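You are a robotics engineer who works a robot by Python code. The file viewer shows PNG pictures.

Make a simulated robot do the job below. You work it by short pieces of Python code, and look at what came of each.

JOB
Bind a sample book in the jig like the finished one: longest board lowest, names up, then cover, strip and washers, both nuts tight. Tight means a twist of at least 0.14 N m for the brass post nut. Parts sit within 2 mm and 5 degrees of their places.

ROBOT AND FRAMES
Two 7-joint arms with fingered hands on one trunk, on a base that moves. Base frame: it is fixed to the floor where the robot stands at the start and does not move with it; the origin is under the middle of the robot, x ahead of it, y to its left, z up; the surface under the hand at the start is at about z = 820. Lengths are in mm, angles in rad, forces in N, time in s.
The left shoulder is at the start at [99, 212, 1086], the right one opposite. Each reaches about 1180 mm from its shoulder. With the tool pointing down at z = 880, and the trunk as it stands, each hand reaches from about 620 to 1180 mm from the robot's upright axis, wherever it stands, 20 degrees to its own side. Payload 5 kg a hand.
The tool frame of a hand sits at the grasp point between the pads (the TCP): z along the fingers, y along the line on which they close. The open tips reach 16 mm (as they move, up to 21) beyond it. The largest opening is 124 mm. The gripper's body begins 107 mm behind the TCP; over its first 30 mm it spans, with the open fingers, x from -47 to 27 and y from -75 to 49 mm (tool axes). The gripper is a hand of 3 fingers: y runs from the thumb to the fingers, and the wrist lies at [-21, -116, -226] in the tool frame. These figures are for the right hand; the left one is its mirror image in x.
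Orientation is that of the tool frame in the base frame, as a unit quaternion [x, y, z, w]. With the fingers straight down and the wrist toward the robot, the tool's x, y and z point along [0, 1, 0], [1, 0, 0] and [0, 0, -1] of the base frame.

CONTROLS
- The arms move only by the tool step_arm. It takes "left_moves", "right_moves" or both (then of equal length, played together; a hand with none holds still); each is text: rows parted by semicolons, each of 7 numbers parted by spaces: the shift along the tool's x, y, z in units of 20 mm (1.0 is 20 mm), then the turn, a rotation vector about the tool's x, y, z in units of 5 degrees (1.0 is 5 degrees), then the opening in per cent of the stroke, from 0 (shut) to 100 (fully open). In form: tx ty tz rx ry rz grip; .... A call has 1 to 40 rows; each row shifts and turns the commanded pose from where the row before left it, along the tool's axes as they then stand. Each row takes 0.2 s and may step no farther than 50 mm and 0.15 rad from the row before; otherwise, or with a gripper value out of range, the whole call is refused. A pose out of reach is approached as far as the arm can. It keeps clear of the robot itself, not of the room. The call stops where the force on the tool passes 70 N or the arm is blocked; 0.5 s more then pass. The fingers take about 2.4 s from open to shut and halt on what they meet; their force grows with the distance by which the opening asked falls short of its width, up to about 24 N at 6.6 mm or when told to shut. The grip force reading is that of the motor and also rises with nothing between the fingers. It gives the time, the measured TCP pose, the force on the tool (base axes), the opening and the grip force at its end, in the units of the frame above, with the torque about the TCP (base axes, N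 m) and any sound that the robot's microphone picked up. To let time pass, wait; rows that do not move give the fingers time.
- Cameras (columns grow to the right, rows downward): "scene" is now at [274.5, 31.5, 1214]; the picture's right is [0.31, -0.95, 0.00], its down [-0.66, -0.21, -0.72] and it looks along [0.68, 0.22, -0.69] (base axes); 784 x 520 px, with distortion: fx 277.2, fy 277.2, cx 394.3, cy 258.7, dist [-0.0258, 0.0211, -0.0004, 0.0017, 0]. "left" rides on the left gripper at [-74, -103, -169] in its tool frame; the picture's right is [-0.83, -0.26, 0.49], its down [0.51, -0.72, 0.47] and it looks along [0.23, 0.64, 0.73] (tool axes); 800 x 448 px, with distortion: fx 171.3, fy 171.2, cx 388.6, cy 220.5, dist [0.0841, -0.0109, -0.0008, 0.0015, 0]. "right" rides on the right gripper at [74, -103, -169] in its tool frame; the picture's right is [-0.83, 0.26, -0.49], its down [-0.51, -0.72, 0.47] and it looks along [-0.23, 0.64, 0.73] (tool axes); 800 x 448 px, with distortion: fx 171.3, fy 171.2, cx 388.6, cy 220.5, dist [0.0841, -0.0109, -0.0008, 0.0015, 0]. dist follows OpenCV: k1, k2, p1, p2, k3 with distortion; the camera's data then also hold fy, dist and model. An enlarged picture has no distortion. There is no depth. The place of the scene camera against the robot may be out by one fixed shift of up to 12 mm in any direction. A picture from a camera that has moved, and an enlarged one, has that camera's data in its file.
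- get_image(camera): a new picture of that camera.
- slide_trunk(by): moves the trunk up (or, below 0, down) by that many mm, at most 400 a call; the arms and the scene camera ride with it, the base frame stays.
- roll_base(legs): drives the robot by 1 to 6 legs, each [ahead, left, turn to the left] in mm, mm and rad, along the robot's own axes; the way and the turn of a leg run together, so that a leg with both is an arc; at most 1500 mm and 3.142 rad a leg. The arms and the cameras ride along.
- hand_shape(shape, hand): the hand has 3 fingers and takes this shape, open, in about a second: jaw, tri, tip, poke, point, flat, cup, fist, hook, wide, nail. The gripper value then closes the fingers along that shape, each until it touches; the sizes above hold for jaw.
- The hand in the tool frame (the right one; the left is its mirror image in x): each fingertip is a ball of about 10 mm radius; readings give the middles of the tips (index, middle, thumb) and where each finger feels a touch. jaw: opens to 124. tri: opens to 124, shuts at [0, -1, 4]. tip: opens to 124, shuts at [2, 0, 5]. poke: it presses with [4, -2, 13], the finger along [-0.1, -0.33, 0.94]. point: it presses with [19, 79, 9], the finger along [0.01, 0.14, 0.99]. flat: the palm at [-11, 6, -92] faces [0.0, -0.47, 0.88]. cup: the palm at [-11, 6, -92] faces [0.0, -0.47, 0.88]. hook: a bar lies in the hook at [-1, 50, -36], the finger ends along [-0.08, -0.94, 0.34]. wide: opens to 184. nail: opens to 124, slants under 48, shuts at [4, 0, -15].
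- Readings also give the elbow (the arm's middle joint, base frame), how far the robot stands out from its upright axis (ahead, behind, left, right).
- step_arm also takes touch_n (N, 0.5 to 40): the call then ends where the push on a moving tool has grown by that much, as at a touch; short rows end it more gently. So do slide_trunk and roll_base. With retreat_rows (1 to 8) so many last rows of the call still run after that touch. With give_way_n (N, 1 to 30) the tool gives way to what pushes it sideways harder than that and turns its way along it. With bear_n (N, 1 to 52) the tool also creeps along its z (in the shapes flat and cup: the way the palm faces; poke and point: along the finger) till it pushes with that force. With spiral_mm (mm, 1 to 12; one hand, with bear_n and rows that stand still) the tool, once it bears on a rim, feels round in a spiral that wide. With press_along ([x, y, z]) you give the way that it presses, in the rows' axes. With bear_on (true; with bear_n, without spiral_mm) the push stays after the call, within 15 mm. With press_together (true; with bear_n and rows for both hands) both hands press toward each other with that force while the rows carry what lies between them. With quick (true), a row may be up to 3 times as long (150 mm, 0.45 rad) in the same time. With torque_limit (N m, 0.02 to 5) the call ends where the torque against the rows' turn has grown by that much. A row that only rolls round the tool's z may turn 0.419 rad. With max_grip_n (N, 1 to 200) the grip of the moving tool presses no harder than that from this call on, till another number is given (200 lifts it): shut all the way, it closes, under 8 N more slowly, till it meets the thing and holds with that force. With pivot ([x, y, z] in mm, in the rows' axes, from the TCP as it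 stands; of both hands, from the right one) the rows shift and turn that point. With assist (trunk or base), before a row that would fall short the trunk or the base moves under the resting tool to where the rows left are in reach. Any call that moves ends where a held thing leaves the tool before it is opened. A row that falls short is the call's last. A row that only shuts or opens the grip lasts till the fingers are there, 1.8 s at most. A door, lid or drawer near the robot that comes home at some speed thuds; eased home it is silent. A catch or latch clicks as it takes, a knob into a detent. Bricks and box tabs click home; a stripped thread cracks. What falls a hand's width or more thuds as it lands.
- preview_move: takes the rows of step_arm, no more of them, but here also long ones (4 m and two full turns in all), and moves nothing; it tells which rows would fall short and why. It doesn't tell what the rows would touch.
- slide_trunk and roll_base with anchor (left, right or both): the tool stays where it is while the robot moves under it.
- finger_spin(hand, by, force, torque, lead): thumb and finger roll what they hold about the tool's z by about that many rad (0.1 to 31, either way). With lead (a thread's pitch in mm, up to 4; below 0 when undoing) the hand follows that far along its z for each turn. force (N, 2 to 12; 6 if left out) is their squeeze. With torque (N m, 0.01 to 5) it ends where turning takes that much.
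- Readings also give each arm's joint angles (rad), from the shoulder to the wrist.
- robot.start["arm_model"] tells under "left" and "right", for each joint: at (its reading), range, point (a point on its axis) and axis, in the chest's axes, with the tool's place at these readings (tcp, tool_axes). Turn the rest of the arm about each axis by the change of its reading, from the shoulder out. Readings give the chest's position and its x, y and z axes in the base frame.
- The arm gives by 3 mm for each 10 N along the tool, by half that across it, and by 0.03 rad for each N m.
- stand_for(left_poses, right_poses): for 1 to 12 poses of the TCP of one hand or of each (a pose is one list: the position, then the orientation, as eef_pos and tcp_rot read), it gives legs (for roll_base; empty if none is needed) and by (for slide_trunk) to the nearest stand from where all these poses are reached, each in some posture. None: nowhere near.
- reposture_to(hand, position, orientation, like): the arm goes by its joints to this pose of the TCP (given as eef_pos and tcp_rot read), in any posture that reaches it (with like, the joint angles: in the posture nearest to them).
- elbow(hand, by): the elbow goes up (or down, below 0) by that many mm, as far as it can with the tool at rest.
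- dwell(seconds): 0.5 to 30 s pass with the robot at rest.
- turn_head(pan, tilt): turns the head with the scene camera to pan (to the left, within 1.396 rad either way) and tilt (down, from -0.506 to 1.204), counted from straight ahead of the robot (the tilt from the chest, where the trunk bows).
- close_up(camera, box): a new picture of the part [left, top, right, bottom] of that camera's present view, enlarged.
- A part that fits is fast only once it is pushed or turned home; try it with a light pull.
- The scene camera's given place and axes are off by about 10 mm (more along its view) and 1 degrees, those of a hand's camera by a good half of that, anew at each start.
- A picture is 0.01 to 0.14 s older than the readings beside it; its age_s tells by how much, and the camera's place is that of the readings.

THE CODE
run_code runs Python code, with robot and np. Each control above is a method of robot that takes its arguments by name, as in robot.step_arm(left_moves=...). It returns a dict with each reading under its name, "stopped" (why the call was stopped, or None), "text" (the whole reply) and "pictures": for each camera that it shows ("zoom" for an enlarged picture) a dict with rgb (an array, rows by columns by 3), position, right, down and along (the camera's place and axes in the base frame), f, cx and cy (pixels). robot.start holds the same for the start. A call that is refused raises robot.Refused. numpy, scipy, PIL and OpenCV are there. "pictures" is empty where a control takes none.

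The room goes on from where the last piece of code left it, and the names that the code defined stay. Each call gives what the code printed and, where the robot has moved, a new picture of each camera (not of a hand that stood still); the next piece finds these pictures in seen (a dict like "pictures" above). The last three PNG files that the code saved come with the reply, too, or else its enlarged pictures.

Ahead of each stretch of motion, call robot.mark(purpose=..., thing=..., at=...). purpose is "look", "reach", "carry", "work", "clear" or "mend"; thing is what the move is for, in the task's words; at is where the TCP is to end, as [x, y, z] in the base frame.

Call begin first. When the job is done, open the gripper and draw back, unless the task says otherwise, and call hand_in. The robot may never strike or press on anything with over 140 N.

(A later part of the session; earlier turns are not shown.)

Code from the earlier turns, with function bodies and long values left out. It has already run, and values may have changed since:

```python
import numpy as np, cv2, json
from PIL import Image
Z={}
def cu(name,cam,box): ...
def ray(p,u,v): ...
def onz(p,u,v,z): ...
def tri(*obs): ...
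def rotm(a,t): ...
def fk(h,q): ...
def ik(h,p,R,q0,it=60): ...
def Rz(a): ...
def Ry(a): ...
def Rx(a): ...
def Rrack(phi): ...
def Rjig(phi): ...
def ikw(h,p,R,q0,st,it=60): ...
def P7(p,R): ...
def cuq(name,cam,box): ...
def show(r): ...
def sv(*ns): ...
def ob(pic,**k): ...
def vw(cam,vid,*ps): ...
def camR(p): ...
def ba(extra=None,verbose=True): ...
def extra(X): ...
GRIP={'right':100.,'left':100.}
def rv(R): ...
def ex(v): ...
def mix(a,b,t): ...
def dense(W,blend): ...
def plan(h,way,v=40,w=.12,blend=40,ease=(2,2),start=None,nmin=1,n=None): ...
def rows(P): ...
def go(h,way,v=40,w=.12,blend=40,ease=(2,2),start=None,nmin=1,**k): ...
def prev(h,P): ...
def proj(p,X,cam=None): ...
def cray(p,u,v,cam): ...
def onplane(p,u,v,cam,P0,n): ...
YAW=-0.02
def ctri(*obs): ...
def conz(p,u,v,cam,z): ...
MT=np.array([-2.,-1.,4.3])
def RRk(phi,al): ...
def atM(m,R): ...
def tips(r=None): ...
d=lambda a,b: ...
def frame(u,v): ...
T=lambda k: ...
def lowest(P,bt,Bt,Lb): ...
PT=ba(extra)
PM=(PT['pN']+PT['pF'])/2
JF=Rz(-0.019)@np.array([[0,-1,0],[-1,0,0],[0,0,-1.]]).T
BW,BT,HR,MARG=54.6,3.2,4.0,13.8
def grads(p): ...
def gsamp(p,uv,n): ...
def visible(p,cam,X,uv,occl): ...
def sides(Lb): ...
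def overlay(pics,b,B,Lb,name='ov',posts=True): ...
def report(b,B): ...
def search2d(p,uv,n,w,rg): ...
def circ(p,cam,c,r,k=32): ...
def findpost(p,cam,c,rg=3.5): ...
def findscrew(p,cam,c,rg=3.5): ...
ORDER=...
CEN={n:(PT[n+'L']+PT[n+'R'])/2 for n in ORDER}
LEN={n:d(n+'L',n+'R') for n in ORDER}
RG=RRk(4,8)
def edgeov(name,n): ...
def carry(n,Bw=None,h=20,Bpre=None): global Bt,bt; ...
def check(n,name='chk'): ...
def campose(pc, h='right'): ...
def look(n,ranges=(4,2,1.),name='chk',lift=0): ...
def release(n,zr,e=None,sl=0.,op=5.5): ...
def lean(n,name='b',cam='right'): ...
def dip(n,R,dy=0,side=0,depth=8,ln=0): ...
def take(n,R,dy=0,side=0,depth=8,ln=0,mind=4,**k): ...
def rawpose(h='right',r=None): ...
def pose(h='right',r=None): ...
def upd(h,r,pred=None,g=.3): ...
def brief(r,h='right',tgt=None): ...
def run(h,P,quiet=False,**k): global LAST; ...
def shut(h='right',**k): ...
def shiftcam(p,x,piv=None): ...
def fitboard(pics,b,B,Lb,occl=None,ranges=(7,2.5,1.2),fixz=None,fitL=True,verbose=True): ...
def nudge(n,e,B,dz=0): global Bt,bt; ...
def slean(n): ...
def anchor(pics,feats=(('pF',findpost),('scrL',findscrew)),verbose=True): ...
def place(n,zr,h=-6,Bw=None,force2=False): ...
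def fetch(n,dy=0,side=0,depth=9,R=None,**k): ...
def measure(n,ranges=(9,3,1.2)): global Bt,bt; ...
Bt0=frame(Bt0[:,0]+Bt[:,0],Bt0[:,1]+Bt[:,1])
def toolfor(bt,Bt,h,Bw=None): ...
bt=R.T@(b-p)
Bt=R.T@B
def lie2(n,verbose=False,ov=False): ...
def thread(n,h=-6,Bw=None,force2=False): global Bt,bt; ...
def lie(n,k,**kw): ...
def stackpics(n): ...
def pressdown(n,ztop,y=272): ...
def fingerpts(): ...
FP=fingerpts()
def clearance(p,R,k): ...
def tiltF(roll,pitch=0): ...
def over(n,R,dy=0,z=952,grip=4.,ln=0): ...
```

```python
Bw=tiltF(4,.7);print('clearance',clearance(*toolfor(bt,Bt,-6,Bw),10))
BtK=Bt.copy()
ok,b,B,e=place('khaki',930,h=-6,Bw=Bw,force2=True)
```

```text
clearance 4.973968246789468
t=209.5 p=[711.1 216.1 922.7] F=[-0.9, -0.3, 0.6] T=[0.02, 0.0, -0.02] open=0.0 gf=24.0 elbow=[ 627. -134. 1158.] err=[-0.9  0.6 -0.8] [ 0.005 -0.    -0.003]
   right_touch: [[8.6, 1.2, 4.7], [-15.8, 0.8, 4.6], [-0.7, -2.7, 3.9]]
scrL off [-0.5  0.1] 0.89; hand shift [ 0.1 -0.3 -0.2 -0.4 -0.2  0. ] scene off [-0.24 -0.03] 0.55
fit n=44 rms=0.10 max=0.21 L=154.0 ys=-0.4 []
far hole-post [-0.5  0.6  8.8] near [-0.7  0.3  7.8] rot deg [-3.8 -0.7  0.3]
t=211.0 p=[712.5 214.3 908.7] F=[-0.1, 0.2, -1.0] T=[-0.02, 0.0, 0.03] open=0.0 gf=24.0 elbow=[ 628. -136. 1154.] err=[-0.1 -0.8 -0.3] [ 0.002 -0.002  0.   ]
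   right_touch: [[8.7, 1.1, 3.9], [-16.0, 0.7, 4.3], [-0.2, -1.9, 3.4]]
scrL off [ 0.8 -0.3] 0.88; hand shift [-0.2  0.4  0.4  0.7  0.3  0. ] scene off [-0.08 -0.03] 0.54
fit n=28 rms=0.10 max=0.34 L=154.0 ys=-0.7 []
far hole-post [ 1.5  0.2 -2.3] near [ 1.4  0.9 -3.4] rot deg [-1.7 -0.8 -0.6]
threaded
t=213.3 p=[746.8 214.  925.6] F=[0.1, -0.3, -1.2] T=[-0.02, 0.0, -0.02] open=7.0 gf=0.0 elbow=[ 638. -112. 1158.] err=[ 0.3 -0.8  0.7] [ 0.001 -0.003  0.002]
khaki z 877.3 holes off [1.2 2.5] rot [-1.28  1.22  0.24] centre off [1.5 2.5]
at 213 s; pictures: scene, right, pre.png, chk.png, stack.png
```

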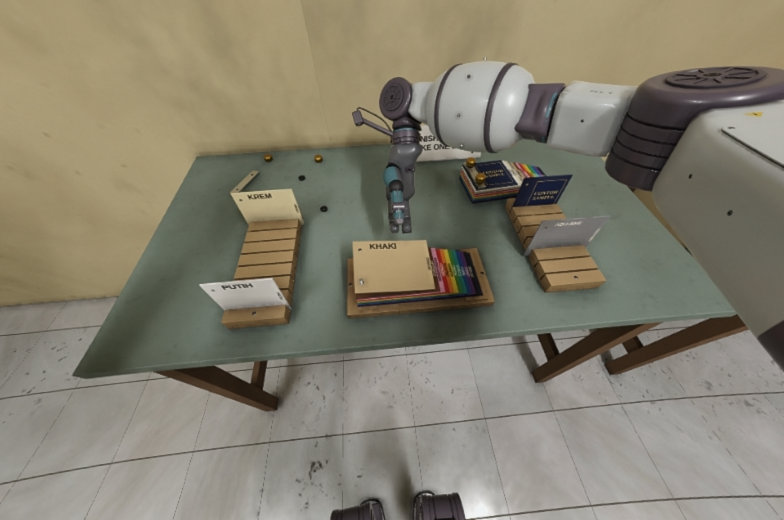

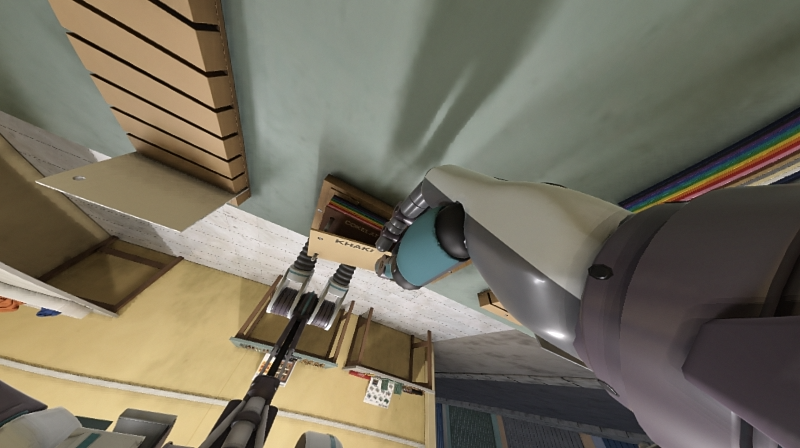

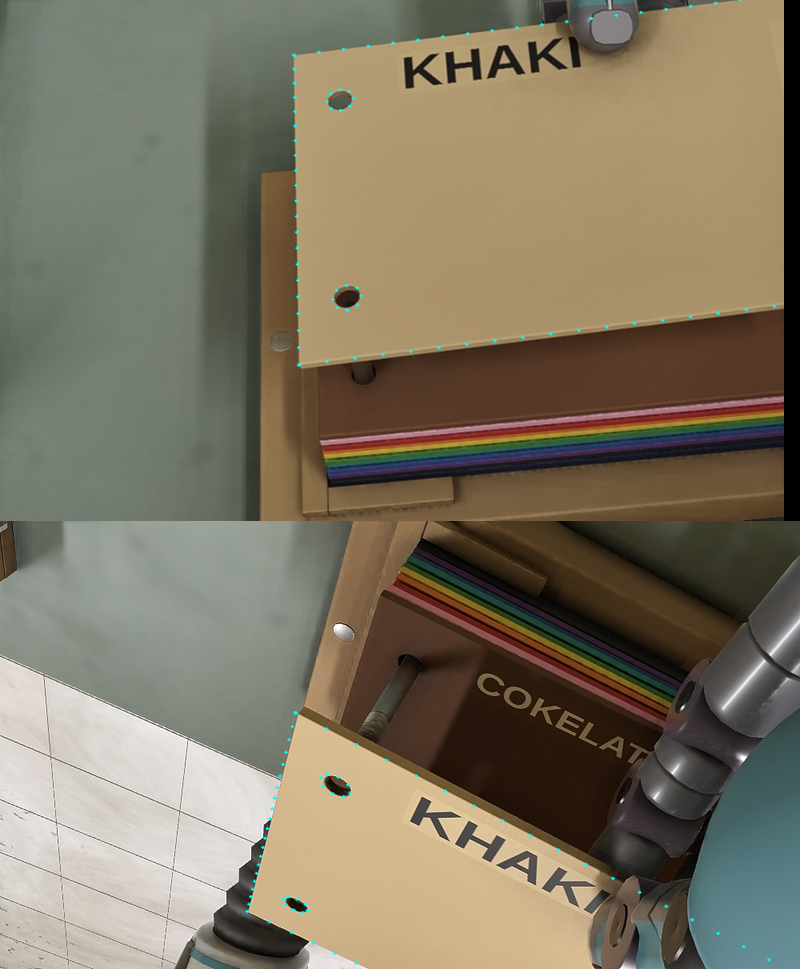

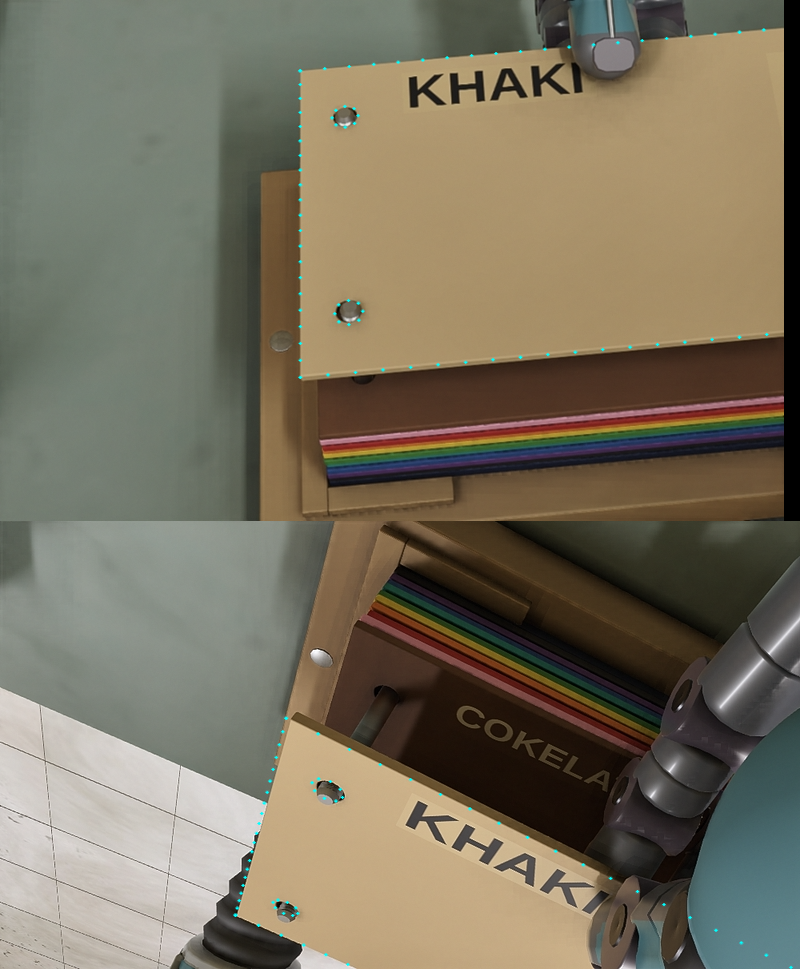

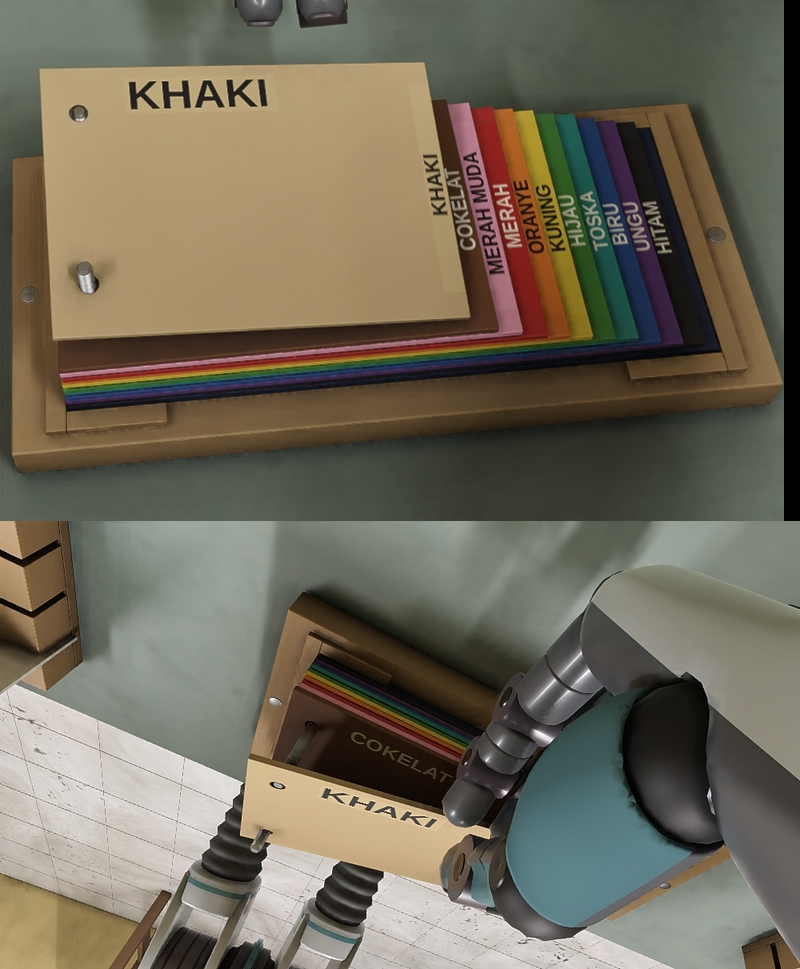

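```python
pics=stackpics('khaki')
X1,_=ctri((pics[0][0],'scene',78,113),(pics[1][0],'right',278,785-521));X2,_=ctri((pics[0][0],'scene',87,284),(pics[1][0],'right',264,836-521));X3,_=ctri((pics[0][0],'scene',40,69),(pics[1][0],'right',247,758-521))
print(X1-PT['pF'],X2-PT['pN'],X3)
b,B,Lb=fitboard(pics,(X1+X2)/2,Rx(.06)@Ry(-.14)@JF,154,ranges=(9,3,1.2));report(b,B);overlay(pics,b,B,Lb,'lie')
print([(b+B@[u,v,3]).round(1) for u in(-13.8,140) for v in(-54.6,54.6)])
cuq('c','scene',[345,235,400,307]);cuq('d','right',[295,205,375,280]);sv('c','d')
```

```text
[ 0.383 -0.013 -0.773] [ -0.035  -0.576 -10.68 ] [714.92  315.046 915.629]
fit n=14 rms=0.04 max=0.08 L=154.0 ys=-1.0 []
far hole-post [ 0.4  0.8 -0.5] near [  1.4  -0.  -13.3] rot deg [  7.9 -10.5   1.4]
[array([715.7, 316.1, 912.9]), array([608.3, 316.9, 893.1]), array([718.4, 163.8, 891.7]), array([611. , 164.6, 871.9])]
at 213 s; pictures: lie.png, c.png, d.png
```

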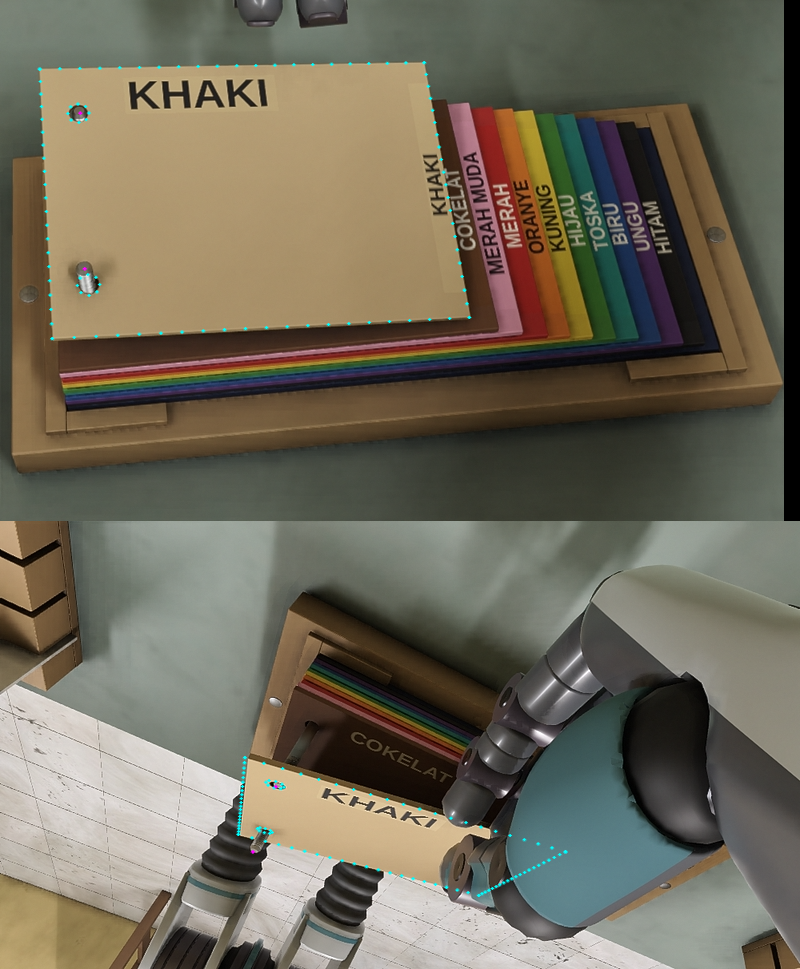

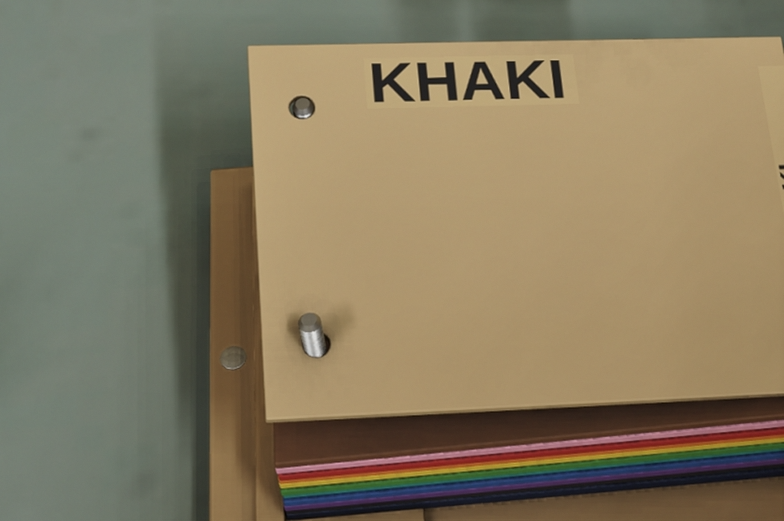

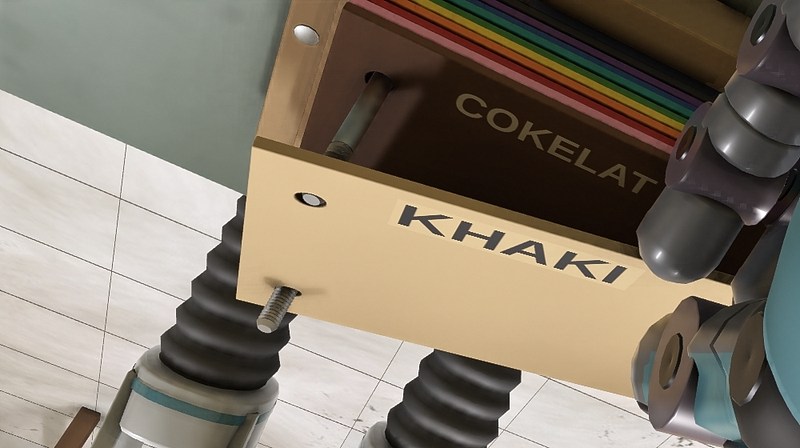

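```python
def pressdown(n,ztop,y=272,op=32):
    k=ORDER.index(n);zs=846+3*k;p,R0=pose()
    tgt=np.array([PM[0]+1,y,zs+15.]);robot.mark(purpose='mend',thing='board '+n.upper() if n!='cover' else 'cover',at=[float(round(v)) for v in tgt])
    RP=RRk(2,2)
    P=plan('right',[((p[0]+5,p[1]+5,max(p[2]+35,ztop+62)),R0,GRIP['right']),((PM[0]+4,y-3,ztop+52),RP,op),((PM[0]+1,y,ztop+21),RP)],v=35,w=.13,blend=25)
    t=robot.preview_move(right_moves=rows(P))['text']
    if not t.startswith('every row'): print(t);return None
    run('right',P)
    r=go('right',[(tgt-[0,0,3],RP)],v=5,ease=(0,1),touch_n=6);tips()
    cuq('c','scene',[335,232,470,322]);cuq('d','right',[270,170,500,340]);sv('c','d');return r
r=pressdown('khaki',908)
```

```text
t=216.8 p=[662.  271.4 929.8] F=[0.0, 0.4, -0.2] T=[-0.03, -0.01, 0.0] open=39.8 gf=0.2 elbow=[ 610. -172. 1276.] err=[ 0.3 -0.6  0.8] [-0.005  0.003 -0.002]
t=219.3 p=[659.8 272.8 891.2] F=[1.0, -0.2, 2.3] T=[0.03, 0.06, 0.01] open=38.3 gf=0.0 elbow=[ 612. -165. 1247.] err=[-1.9  0.8  3.2] [-0.003  0.004 -0.003]
   right_touch: [-, -, [4.8, -35.1, 17.5]]
   stopped in row 9 (right hand): the force on the tool changed by as much as was asked; the commanded pose now lies on the row's line, as far along as the tool got
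tips [[8.0, 29.6, 5.4], [-14.7, 30.5, 5.2], [-0.2, -29.6, 3.1]] [array([689.7, 280.2, 887. ]), array([690.1, 257.5, 886.5]), array([630.3, 273.4, 887.2])]
at 219 s; pictures: scene, right, c.png, d.png
```

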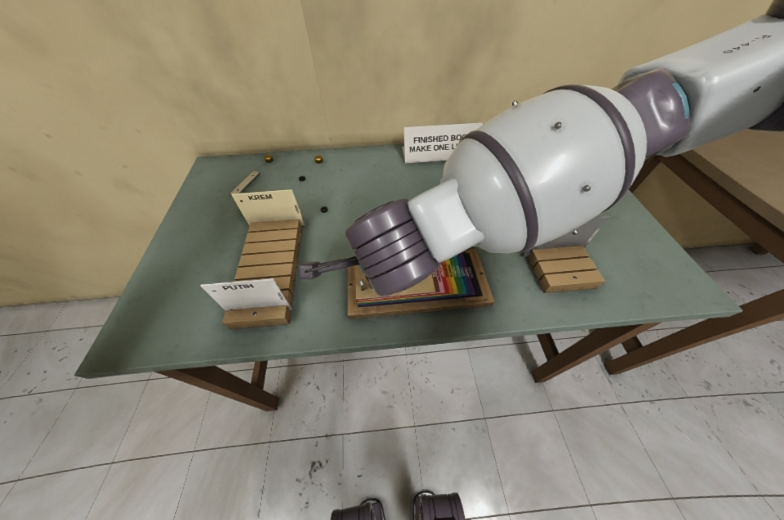

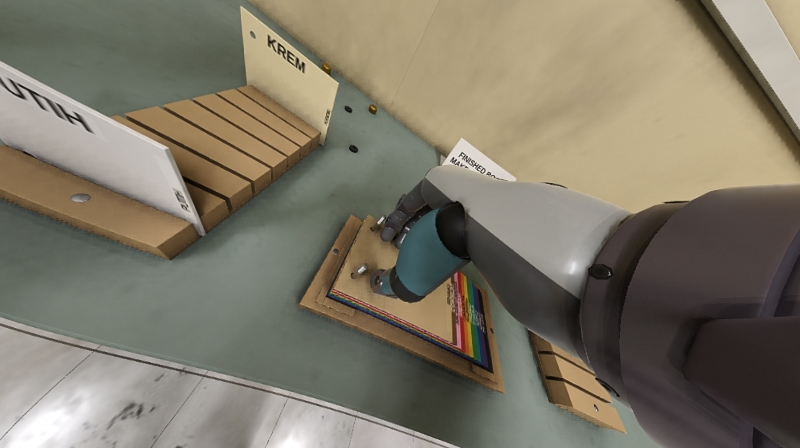

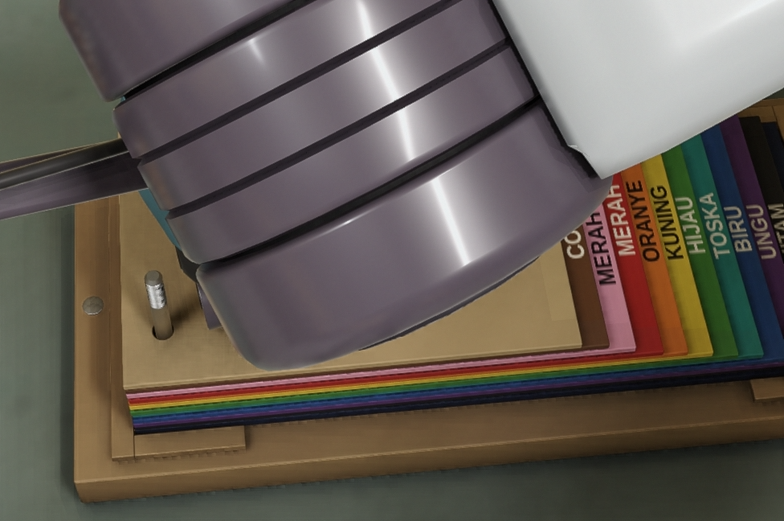

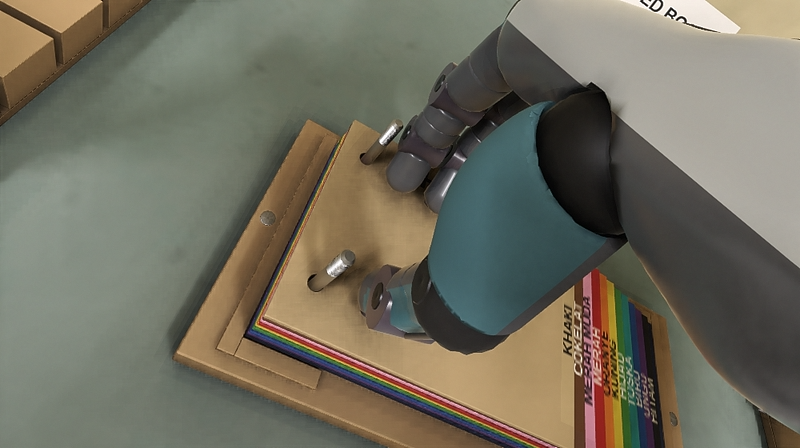

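```python
def release(n,zr=None,e=None,op=5.5):
    p,R=pose();cl=clearance(p,R,ORDER.index(n));up=float(np.clip(4.7-cl,-1.5,4));print('clearance',round(cl,1),'rise',round(up,1))
    robot.mark(purpose='clear',thing='board '+n.upper() if n!='cover' else 'cover',at=[float(round(v)) for v in p+[34,0,12]])
    r=run('right',[(p,R,0)]+[(p+[a,0,c],R,op) for a,c in[(0,up),(3,up),(8,up-.5),(14,up-1),(21,up),(29,5),(34,12)]])
    cuq('st_'+n,'scene',[345,232,495,320]);cuq('sr_'+n,'right',[270,150,450,300]);Image.fromarray(np.vstack([np.pad(Z['st_'+n]['rgb'],((0,0),(0,16),(0,0))),Z['sr_'+n]['rgb']])).save('stack.png')
fetch('abu',dy=-33,depth=6.5,Bw=tiltF(5.5),h=17,mind=3.5,Bpre=BtK)
```

```text
lean abu -0.25 0.41
right hand would fall short: row 6 (row 6: joint 4 at its end (1 is at the shoulder); short by 11.0 mm and 0.0 rad; another posture of the arm reaches the last pose; with assist the robot looks for a place from which the rows are in reach)
right fingertips at the last pose, as now bent (base frame): [[735.0, -164.0, 955.0], [735.0, -187.0, 953.0], [676.0, -171.0, 947.0]]
at 219 s; pictures: scene, ln.png
```

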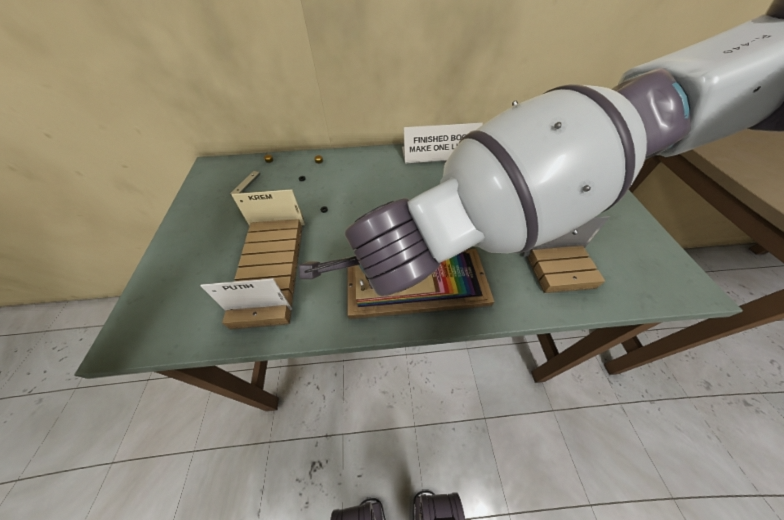

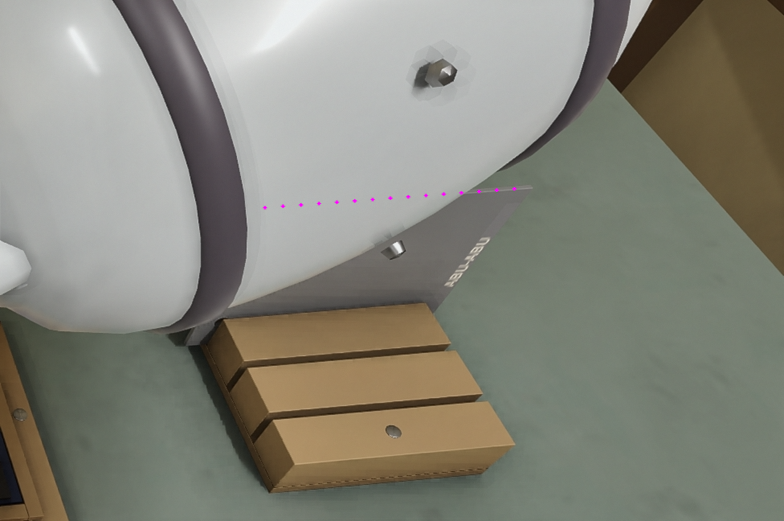

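```python
def over(n,R,dy=0,z=952,grip=4.,ln=0):
    c=CEN[n].copy();c[1]+=dy;c[0]+=ln-YAW*dy;p,R0=pose();s=1 if c[1]>200 else -1
    down=R0[2,2]<-.8
    W=[((p[0],p[1],975),R0,grip) if down else ((p[0]+8,p[1]+s*25,max(975,p[2]+50)),R0,grip)];bl=[35 if down else 45]
    if down and s<0: W.append(((max(755,c[0]),80,990),RRk(3,4)));bl.append(90)
    W+=[(atM((c[0],c[1],990 if down else 1005),R),R),(atM((c[0],c[1],z),R),R)];bl+=[45,0]
    P=plan('right',W,v=42,w=.13,blend=bl)
    P=[P[0]]+[(a,b_,grip if i>1 or not down else P[0][2]) for i,(a,b_,_) in enumerate(P[1:])]
    t=robot.preview_move(right_moves=rows(P))['text']
    if not t.startswith('every row'): print(t);return None
    robot.mark(purpose='reach',thing='board '+n.upper() if n!='cover' else 'cover',at=[float(round(c[0])),float(round(c[1])),932.])
    r=run('right',P);cuq('b','right',[270,170,500,340]);return r
fetch('abu',dy=-33,depth=6.5,Bw=tiltF(5.5),h=17,mind=3.5,Bpre=BtK)
```

```text
lean abu -0.25 0.41
t=223.0 p=[ 706.2 -172.1  954.9] F=[-0.6, 0.5, -0.7] T=[-0.01, 0.01, 0.01] open=5.6 gf=0.1 elbow=[ 168. -411. 1209.] err=[ 2.8  0.2 -1.6] [ 0.003 -0.001 -0.002]
lean abu -1.75 1.52
t=224.4 p=[ 704.3 -172.3  934.2] F=[0.2, 0.0, -0.3] T=[0.01, 0.01, -0.01] open=5.6 gf=0.0 elbow=[ 171. -412. 1210.] err=[ 0.9  0.  -0.3] [ 0.003 -0.001 -0.002]
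tips [[7.8, 12.4, 4.9], [-15.6, 11.6, 5.0], [-0.4, -13.9, 2.7]] [array([ 716.8, -164.6,  931.8]), array([ 715.5, -187.9,  930. ]), array([ 690.3, -172.1,  929.8])]
depths [4.6 6.5 6.7]
t=225.3 p=[ 704.  -172.5  934. ] F=[-2.1, 0.7, -0.4] T=[-0.03, 0.02, 0.03] open=0.0 gf=24.3 elbow=[ 171. -412. 1210.] err=[ 0.3 -0.2 -0.4] [ 0.002 -0.001 -0.001]
   right_mean force: [-0.67, 0.15, 0.68]
   right_touch: [[10.1, 1.2, 3.9], [-16.8, 1.3, 3.9], [0.3, -1.2, 5.3]]
rows 27 lowest edge 964 gu 91.8 depth 6.7
t=231.2 p=[711.4 211.  934.8] F=[0.2, -0.1, -0.4] T=[0.05, -0.01, 0.02] open=0.0 gf=24.1 elbow=[ 635. -127. 1218.] err=[-0.2 -0.3  0.4] [-0.     0.001  0.004]
   right_touch: [[7.4, 2.4, 4.1], [-15.6, 0.4, 3.6], [-0.7, -2.5, 3.9]]
tips [[5.8, 7.9, 4.0], [-15.8, 8.1, 4.9], [-0.9, -8.9, 3.0]] [array([708.8, 216.7, 926. ]), array([705.8, 195.3, 927.2]), array([707.8, 211.3, 943.2])]
scrL off [-1.9  0.5] 0.91; hand shift [ 0.5 -1.  -0.8 -1.6 -0.7 -0.1] scene off [-0.24 -0.19] 0.58
fit n=44 rms=0.13 max=0.26 L=144.7 ys=-0.4 []
far hole-post [-2.2 -3.8 14.7] near [-2.4 -4.5 15.4] rot deg [-6.9  0.8  0.6]
grip in board frame [ 88.4 -49.2   0.7]
at 231 s; pictures: scene, right, ln.png, ov.png
```

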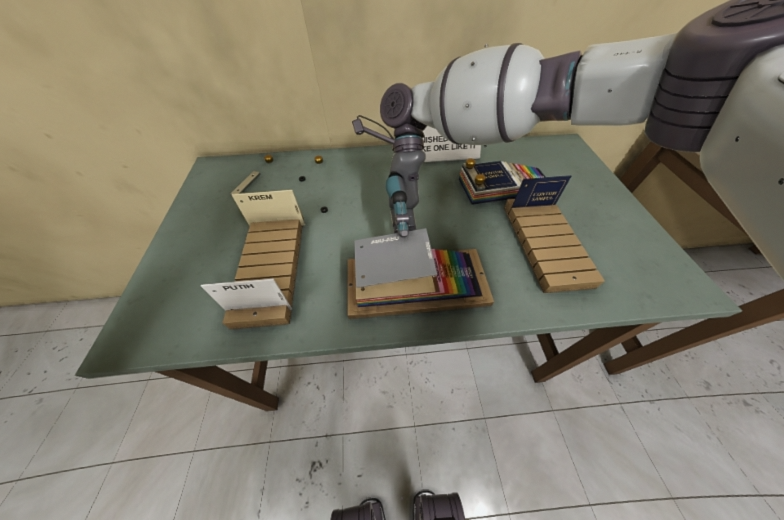

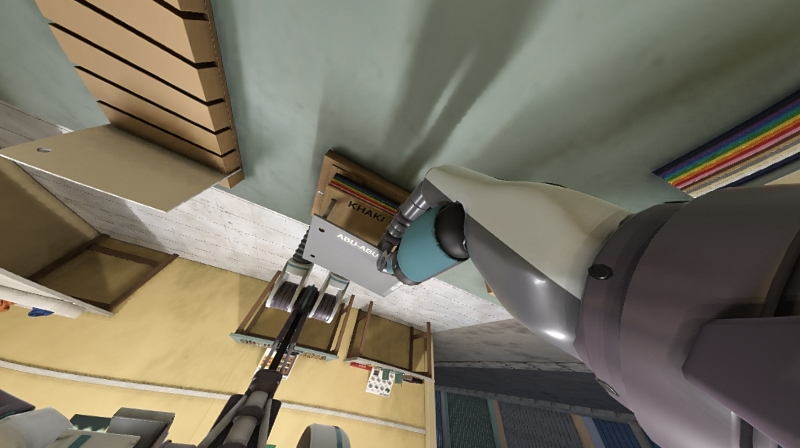

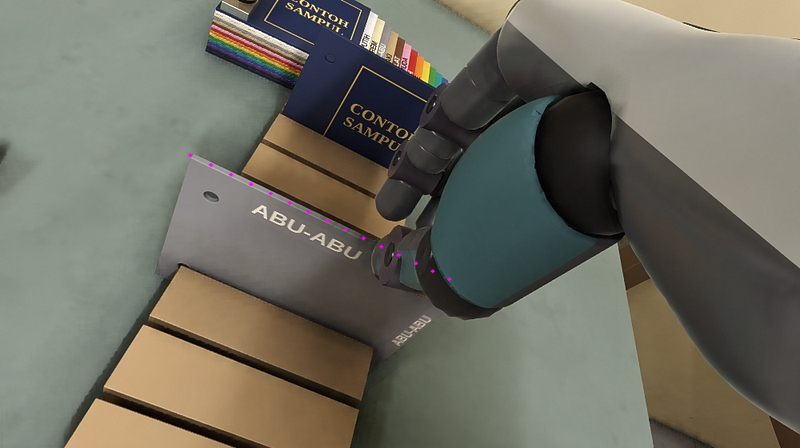

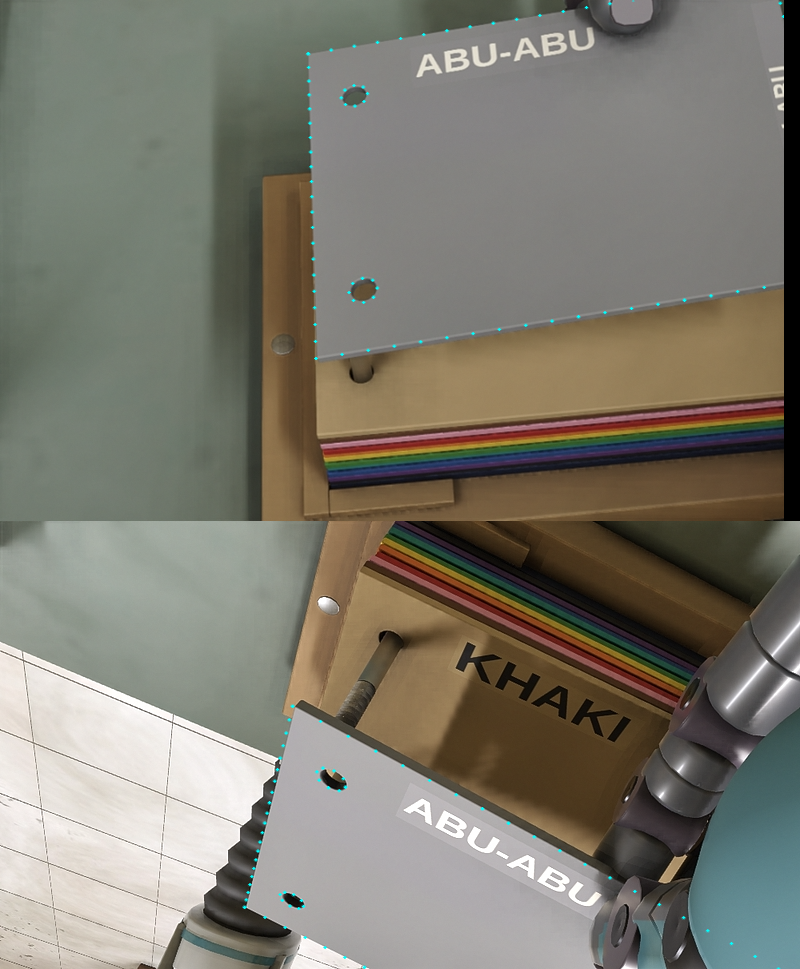

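```python
Bw=tiltF(6,0);print('clearance',clearance(*toolfor(bt,Bt,-7,Bw),11))
BtK=frame(BtK[:,0]+Bt[:,0],BtK[:,1]+Bt[:,1])
ok,b,B,e=thread('abu',h=-7,Bw=Bw,force2=True)
if ok and e[:,2].max()<-3: release('abu')
```

```text
clearance 5.535112294334226
t=232.3 p=[712.5 216.5 926.6] F=[-0.1, 0.9, -0.9] T=[-0.01, -0.03, 0.0] open=0.0 gf=23.9 elbow=[ 636. -122. 1216.] err=[-1.   1.7 -0.2] [-0.005 -0.001  0.001]
   right_touch: [[7.7, 2.1, 4.1], [-15.9, 1.2, 4.5], [-0.6, -0.9, 3.8]]
scrL off [ 3.4 -0.3] 0.91; hand shift [-0.6  2.3  1.1  2.1  0.9  0. ] scene off [-0.07 -0.19] 0.57
fit n=46 rms=0.08 max=0.17 L=144.7 ys=-0.9 []
far hole-post [-0.5  1.7  8.9] near [-0.6  0.9  7.9] rot deg [-5.3 -0.7  0.6]
t=233.9 p=[713.5 213.2 910.6] F=[-0.3, 0.7, -1.4] T=[0.02, -0.04, -0.02] open=0.0 gf=23.8 elbow=[ 632. -123. 1208.] err=[ 0.2 -0.4 -0.7] [ 0.006 -0.001  0.002]
   right_touch: [[8.5, 1.7, 3.4], [-16.5, 1.5, 3.3], [-1.8, -1.9, 3.6]]
scrL off [0.5 0.5] 0.9; hand shift [ 0.2  0.5 -0.1  0.2 -0.2 -0.4] scene off [ 0.1  -0.02] 0.56
fit n=30 rms=0.11 max=0.30 L=144.8 ys=-0.6 []
far hole-post [ 1.   0.  -5.7] near [ 0.8  0.  -7.3] rot deg [-4.6 -1.2 -0. ]
threaded
clearance 4.9 rise -0.2
t=236.5 p=[747.  212.7 922.5] F=[0.0, 0.2, 0.0] T=[-0.03, 0.02, -0.01] open=6.2 gf=0.2 elbow=[ 645. -102. 1208.] err=[-0.4 -0.8 -0.6] [0.005 0.    0.002]
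at 237 s; pictures: scene, right, pre.png, chk.png, stack.png
```

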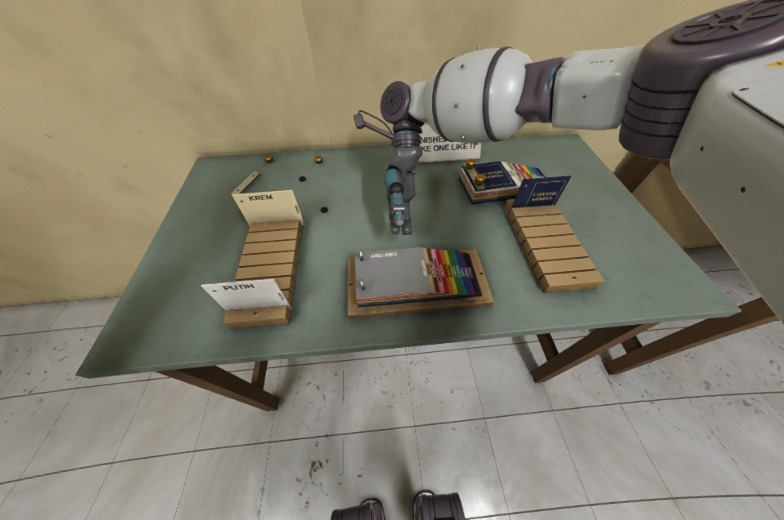

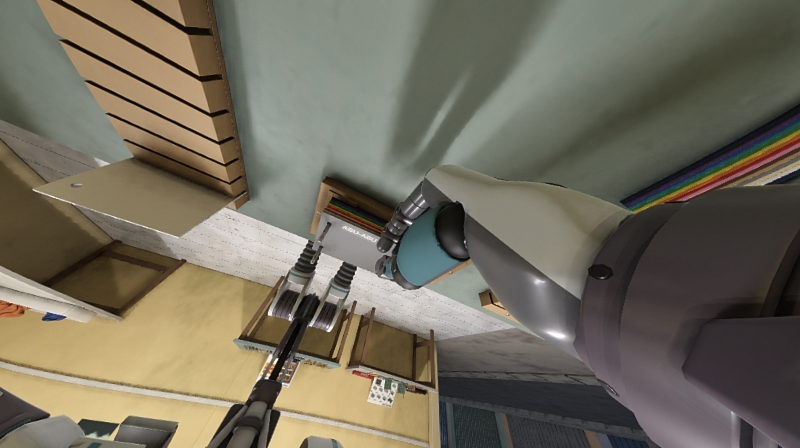

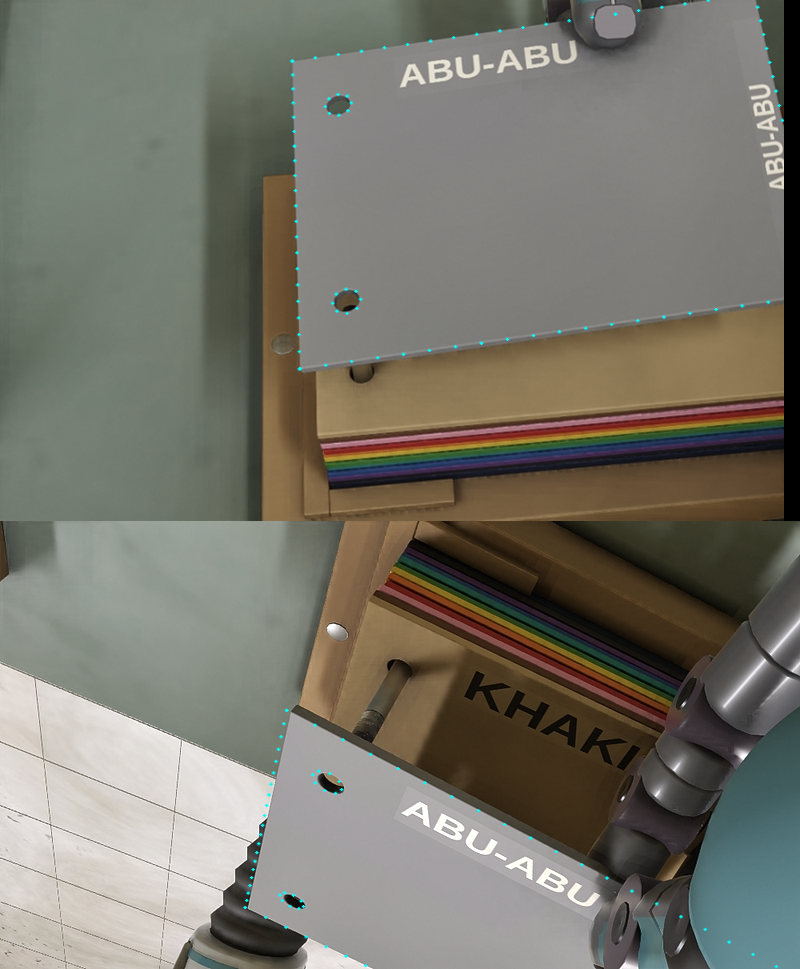

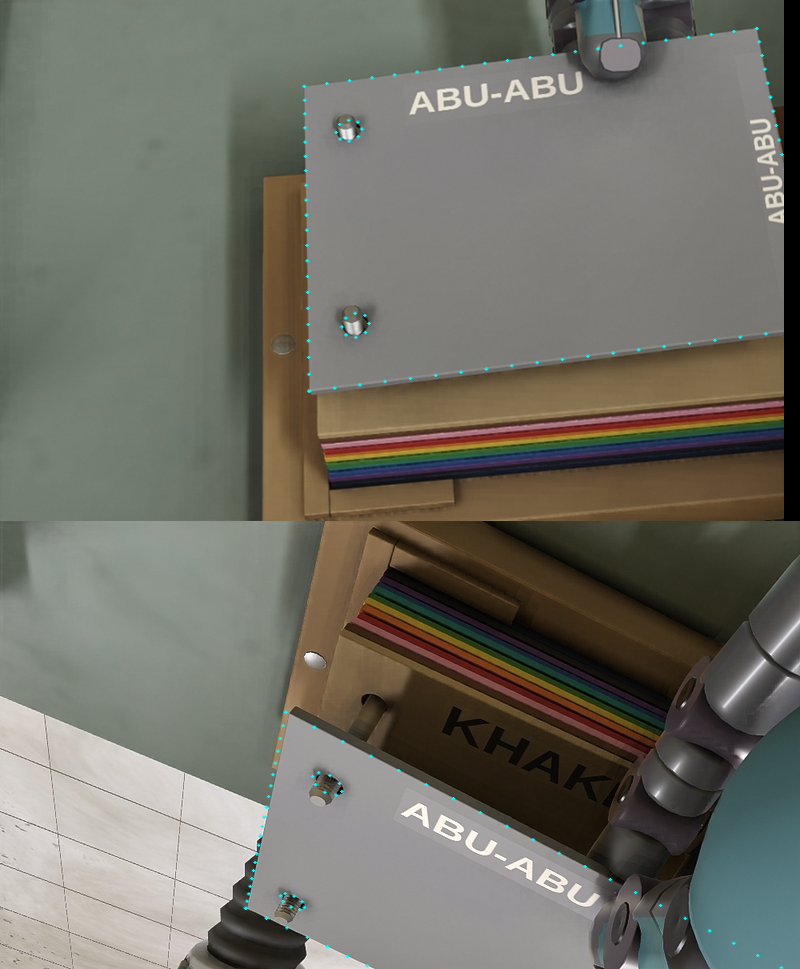

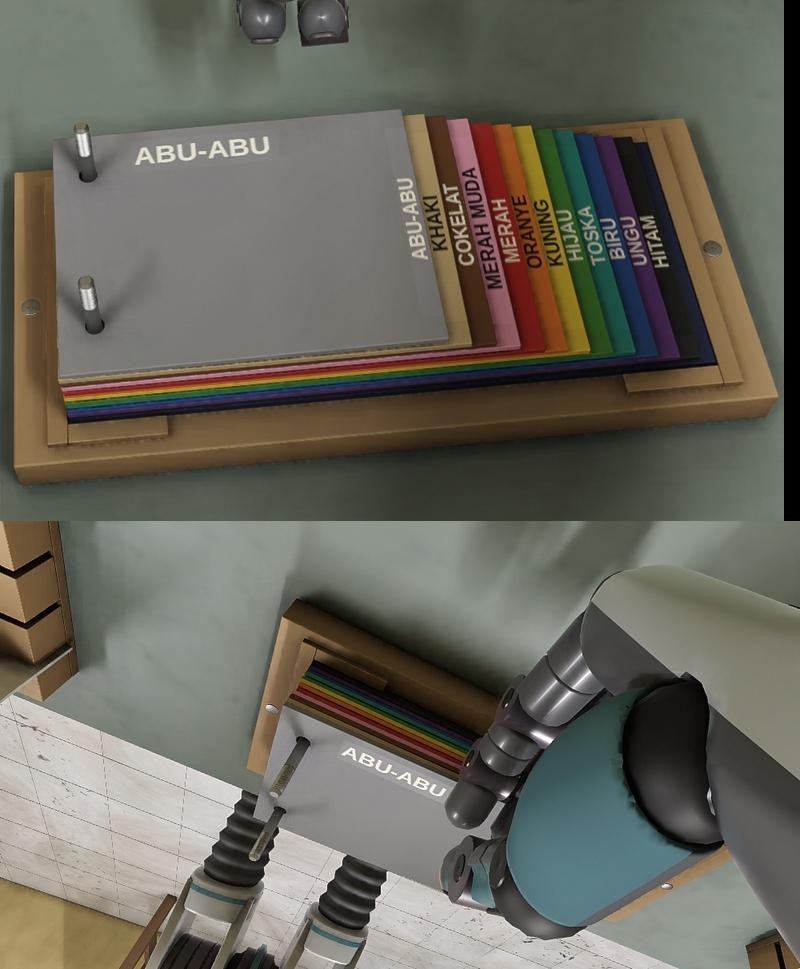

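```python
lie2('abu')
fetch('krem',dy=-40,depth=6.5,Bw=tiltF(7.5),h=17,mind=3.5,Bpre=BtK)
```

```text
abu z 878.3 holes off [1.2 0.7] rot [-0.16  0.03  0.34] centre off [1.6 0.7]
lean krem 2.0 1.57
t=240.4 p=[868.4 476.2 955.7] F=[-0.6, 0.2, 0.7] T=[0.02, -0.03, -0.01] open=5.0 gf=0.1 elbow=[ 663.   42. 1341.] err=[-1.3  1.2 -0.8] [-0.005  0.003 -0.001]
lean krem -3.0 1.48
cameras disagree
at 240 s; pictures: scene, right, ln.png
```

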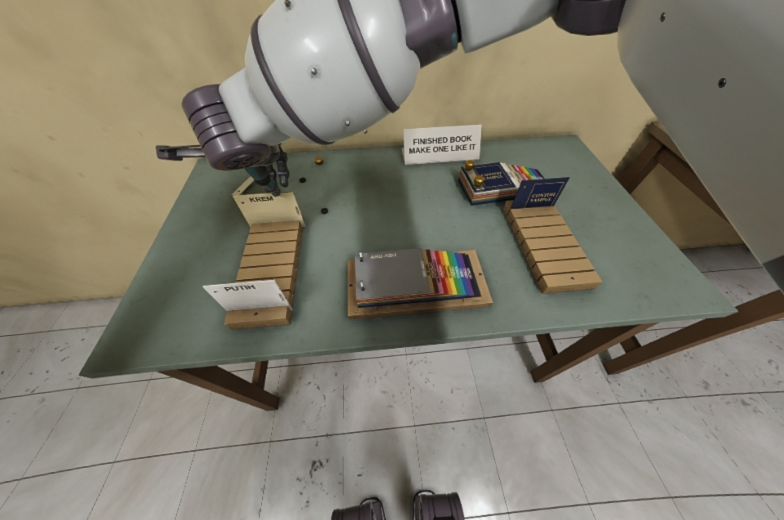

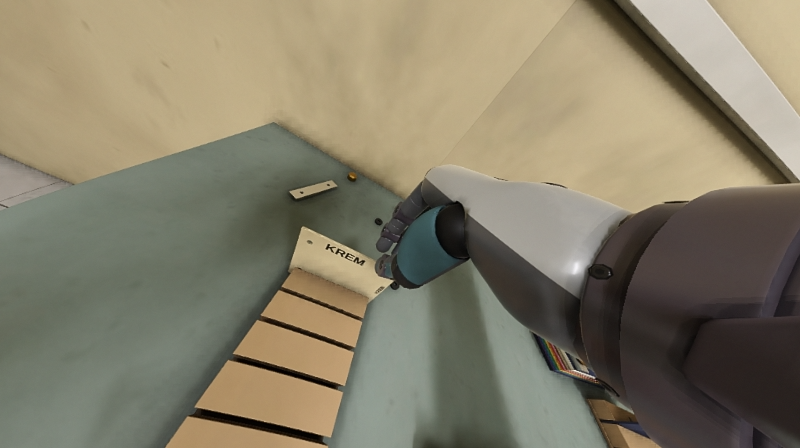

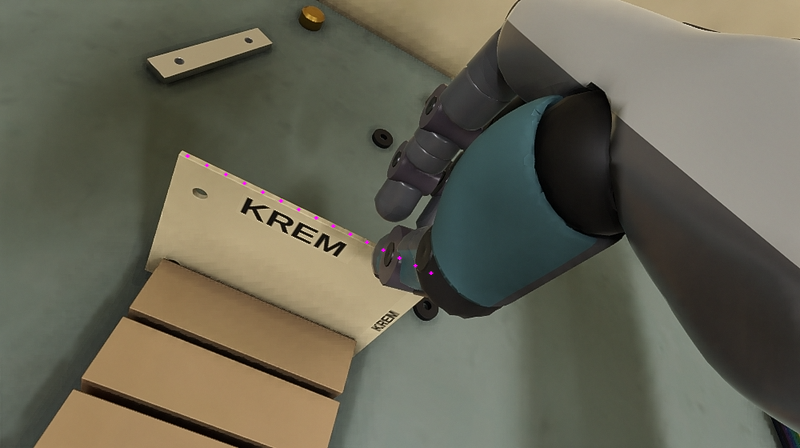

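```python
cuq('r6_small','right',[275,160,410,240])
take('krem',RG,dy=-40,depth=7,ln=-1,Bw=tiltF(7.5),h=17,mind=3.5,Bpre=BtK)
```

```text
t=242.1 p=[867.4 476.7 934.2] F=[-0.9, 0.1, -0.7] T=[-0.06, -0.01, 0.03] open=5.0 gf=0.1 elbow=[ 664.   41. 1323.] err=[0.  1.7 0.2] [-0.005  0.003 -0.001]
tips [[8.7, 12.1, 5.9], [-15.5, 12.6, 5.0], [-0.2, -13.0, 4.4]] [array([880.4, 484.2, 930.5]), array([880.2, 460. , 929.8]), array([855.1, 475.9, 927.9])]
depths [6.  6.7 8.6]
t=243.2 p=[867.3 476.7 934.2] F=[-0.4, -0.8, 0.3] T=[-0.01, 0.03, 0.04] open=0.0 gf=24.1 elbow=[ 664.   41. 1323.] err=[-0.1  1.2  0.1] [-0.005  0.004 -0.001]
   right_mean force: [-0.13, 0.08, 0.26]
   right_touch: [[7.9, 1.8, 3.0], [-16.1, 2.3, 4.3], [-0.3, -2.3, 3.1]]
rows 26 lowest edge 963 gu 92.9 depth 6.9
t=248.9 p=[714.1 210.7 933.9] F=[-0.7, 0.0, -0.5] T=[0.01, -0.05, 0.0] open=0.0 gf=23.6 elbow=[ 631. -131. 1192.] err=[ 2.7  0.3 -3.9] [ 0.005 -0.002  0.   ]
   right_touch: [[6.8, 2.0, 4.2], [-15.7, 0.9, 3.7], [-0.8, -2.1, 4.0]]
tips [[7.4, 8.4, 3.9], [-17.6, 7.7, 5.8], [-1.0, -9.2, 3.6]] [array([709.8, 217.4, 927.3]), array([705.4, 192.8, 930. ]), array([707.8, 210.8, 945.5])]
scrL off [1.9 0.6] 0.92; hand shift [ 0.   1.4  0.2  1.2  0.1 -0.5] scene off [ 0.09 -0.19] 0.64
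fit n=46 rms=0.08 max=0.25 L=135.2 ys=-0.8 []
far hole-post [-0.7  0.4 16.9] near [-0.8  0.1 18.7] rot deg [-6.2  1.6  0.3]
grip in board frame [ 93.1 -48.8   0.1]
at 249 s; pictures: scene, right, ov.png
```

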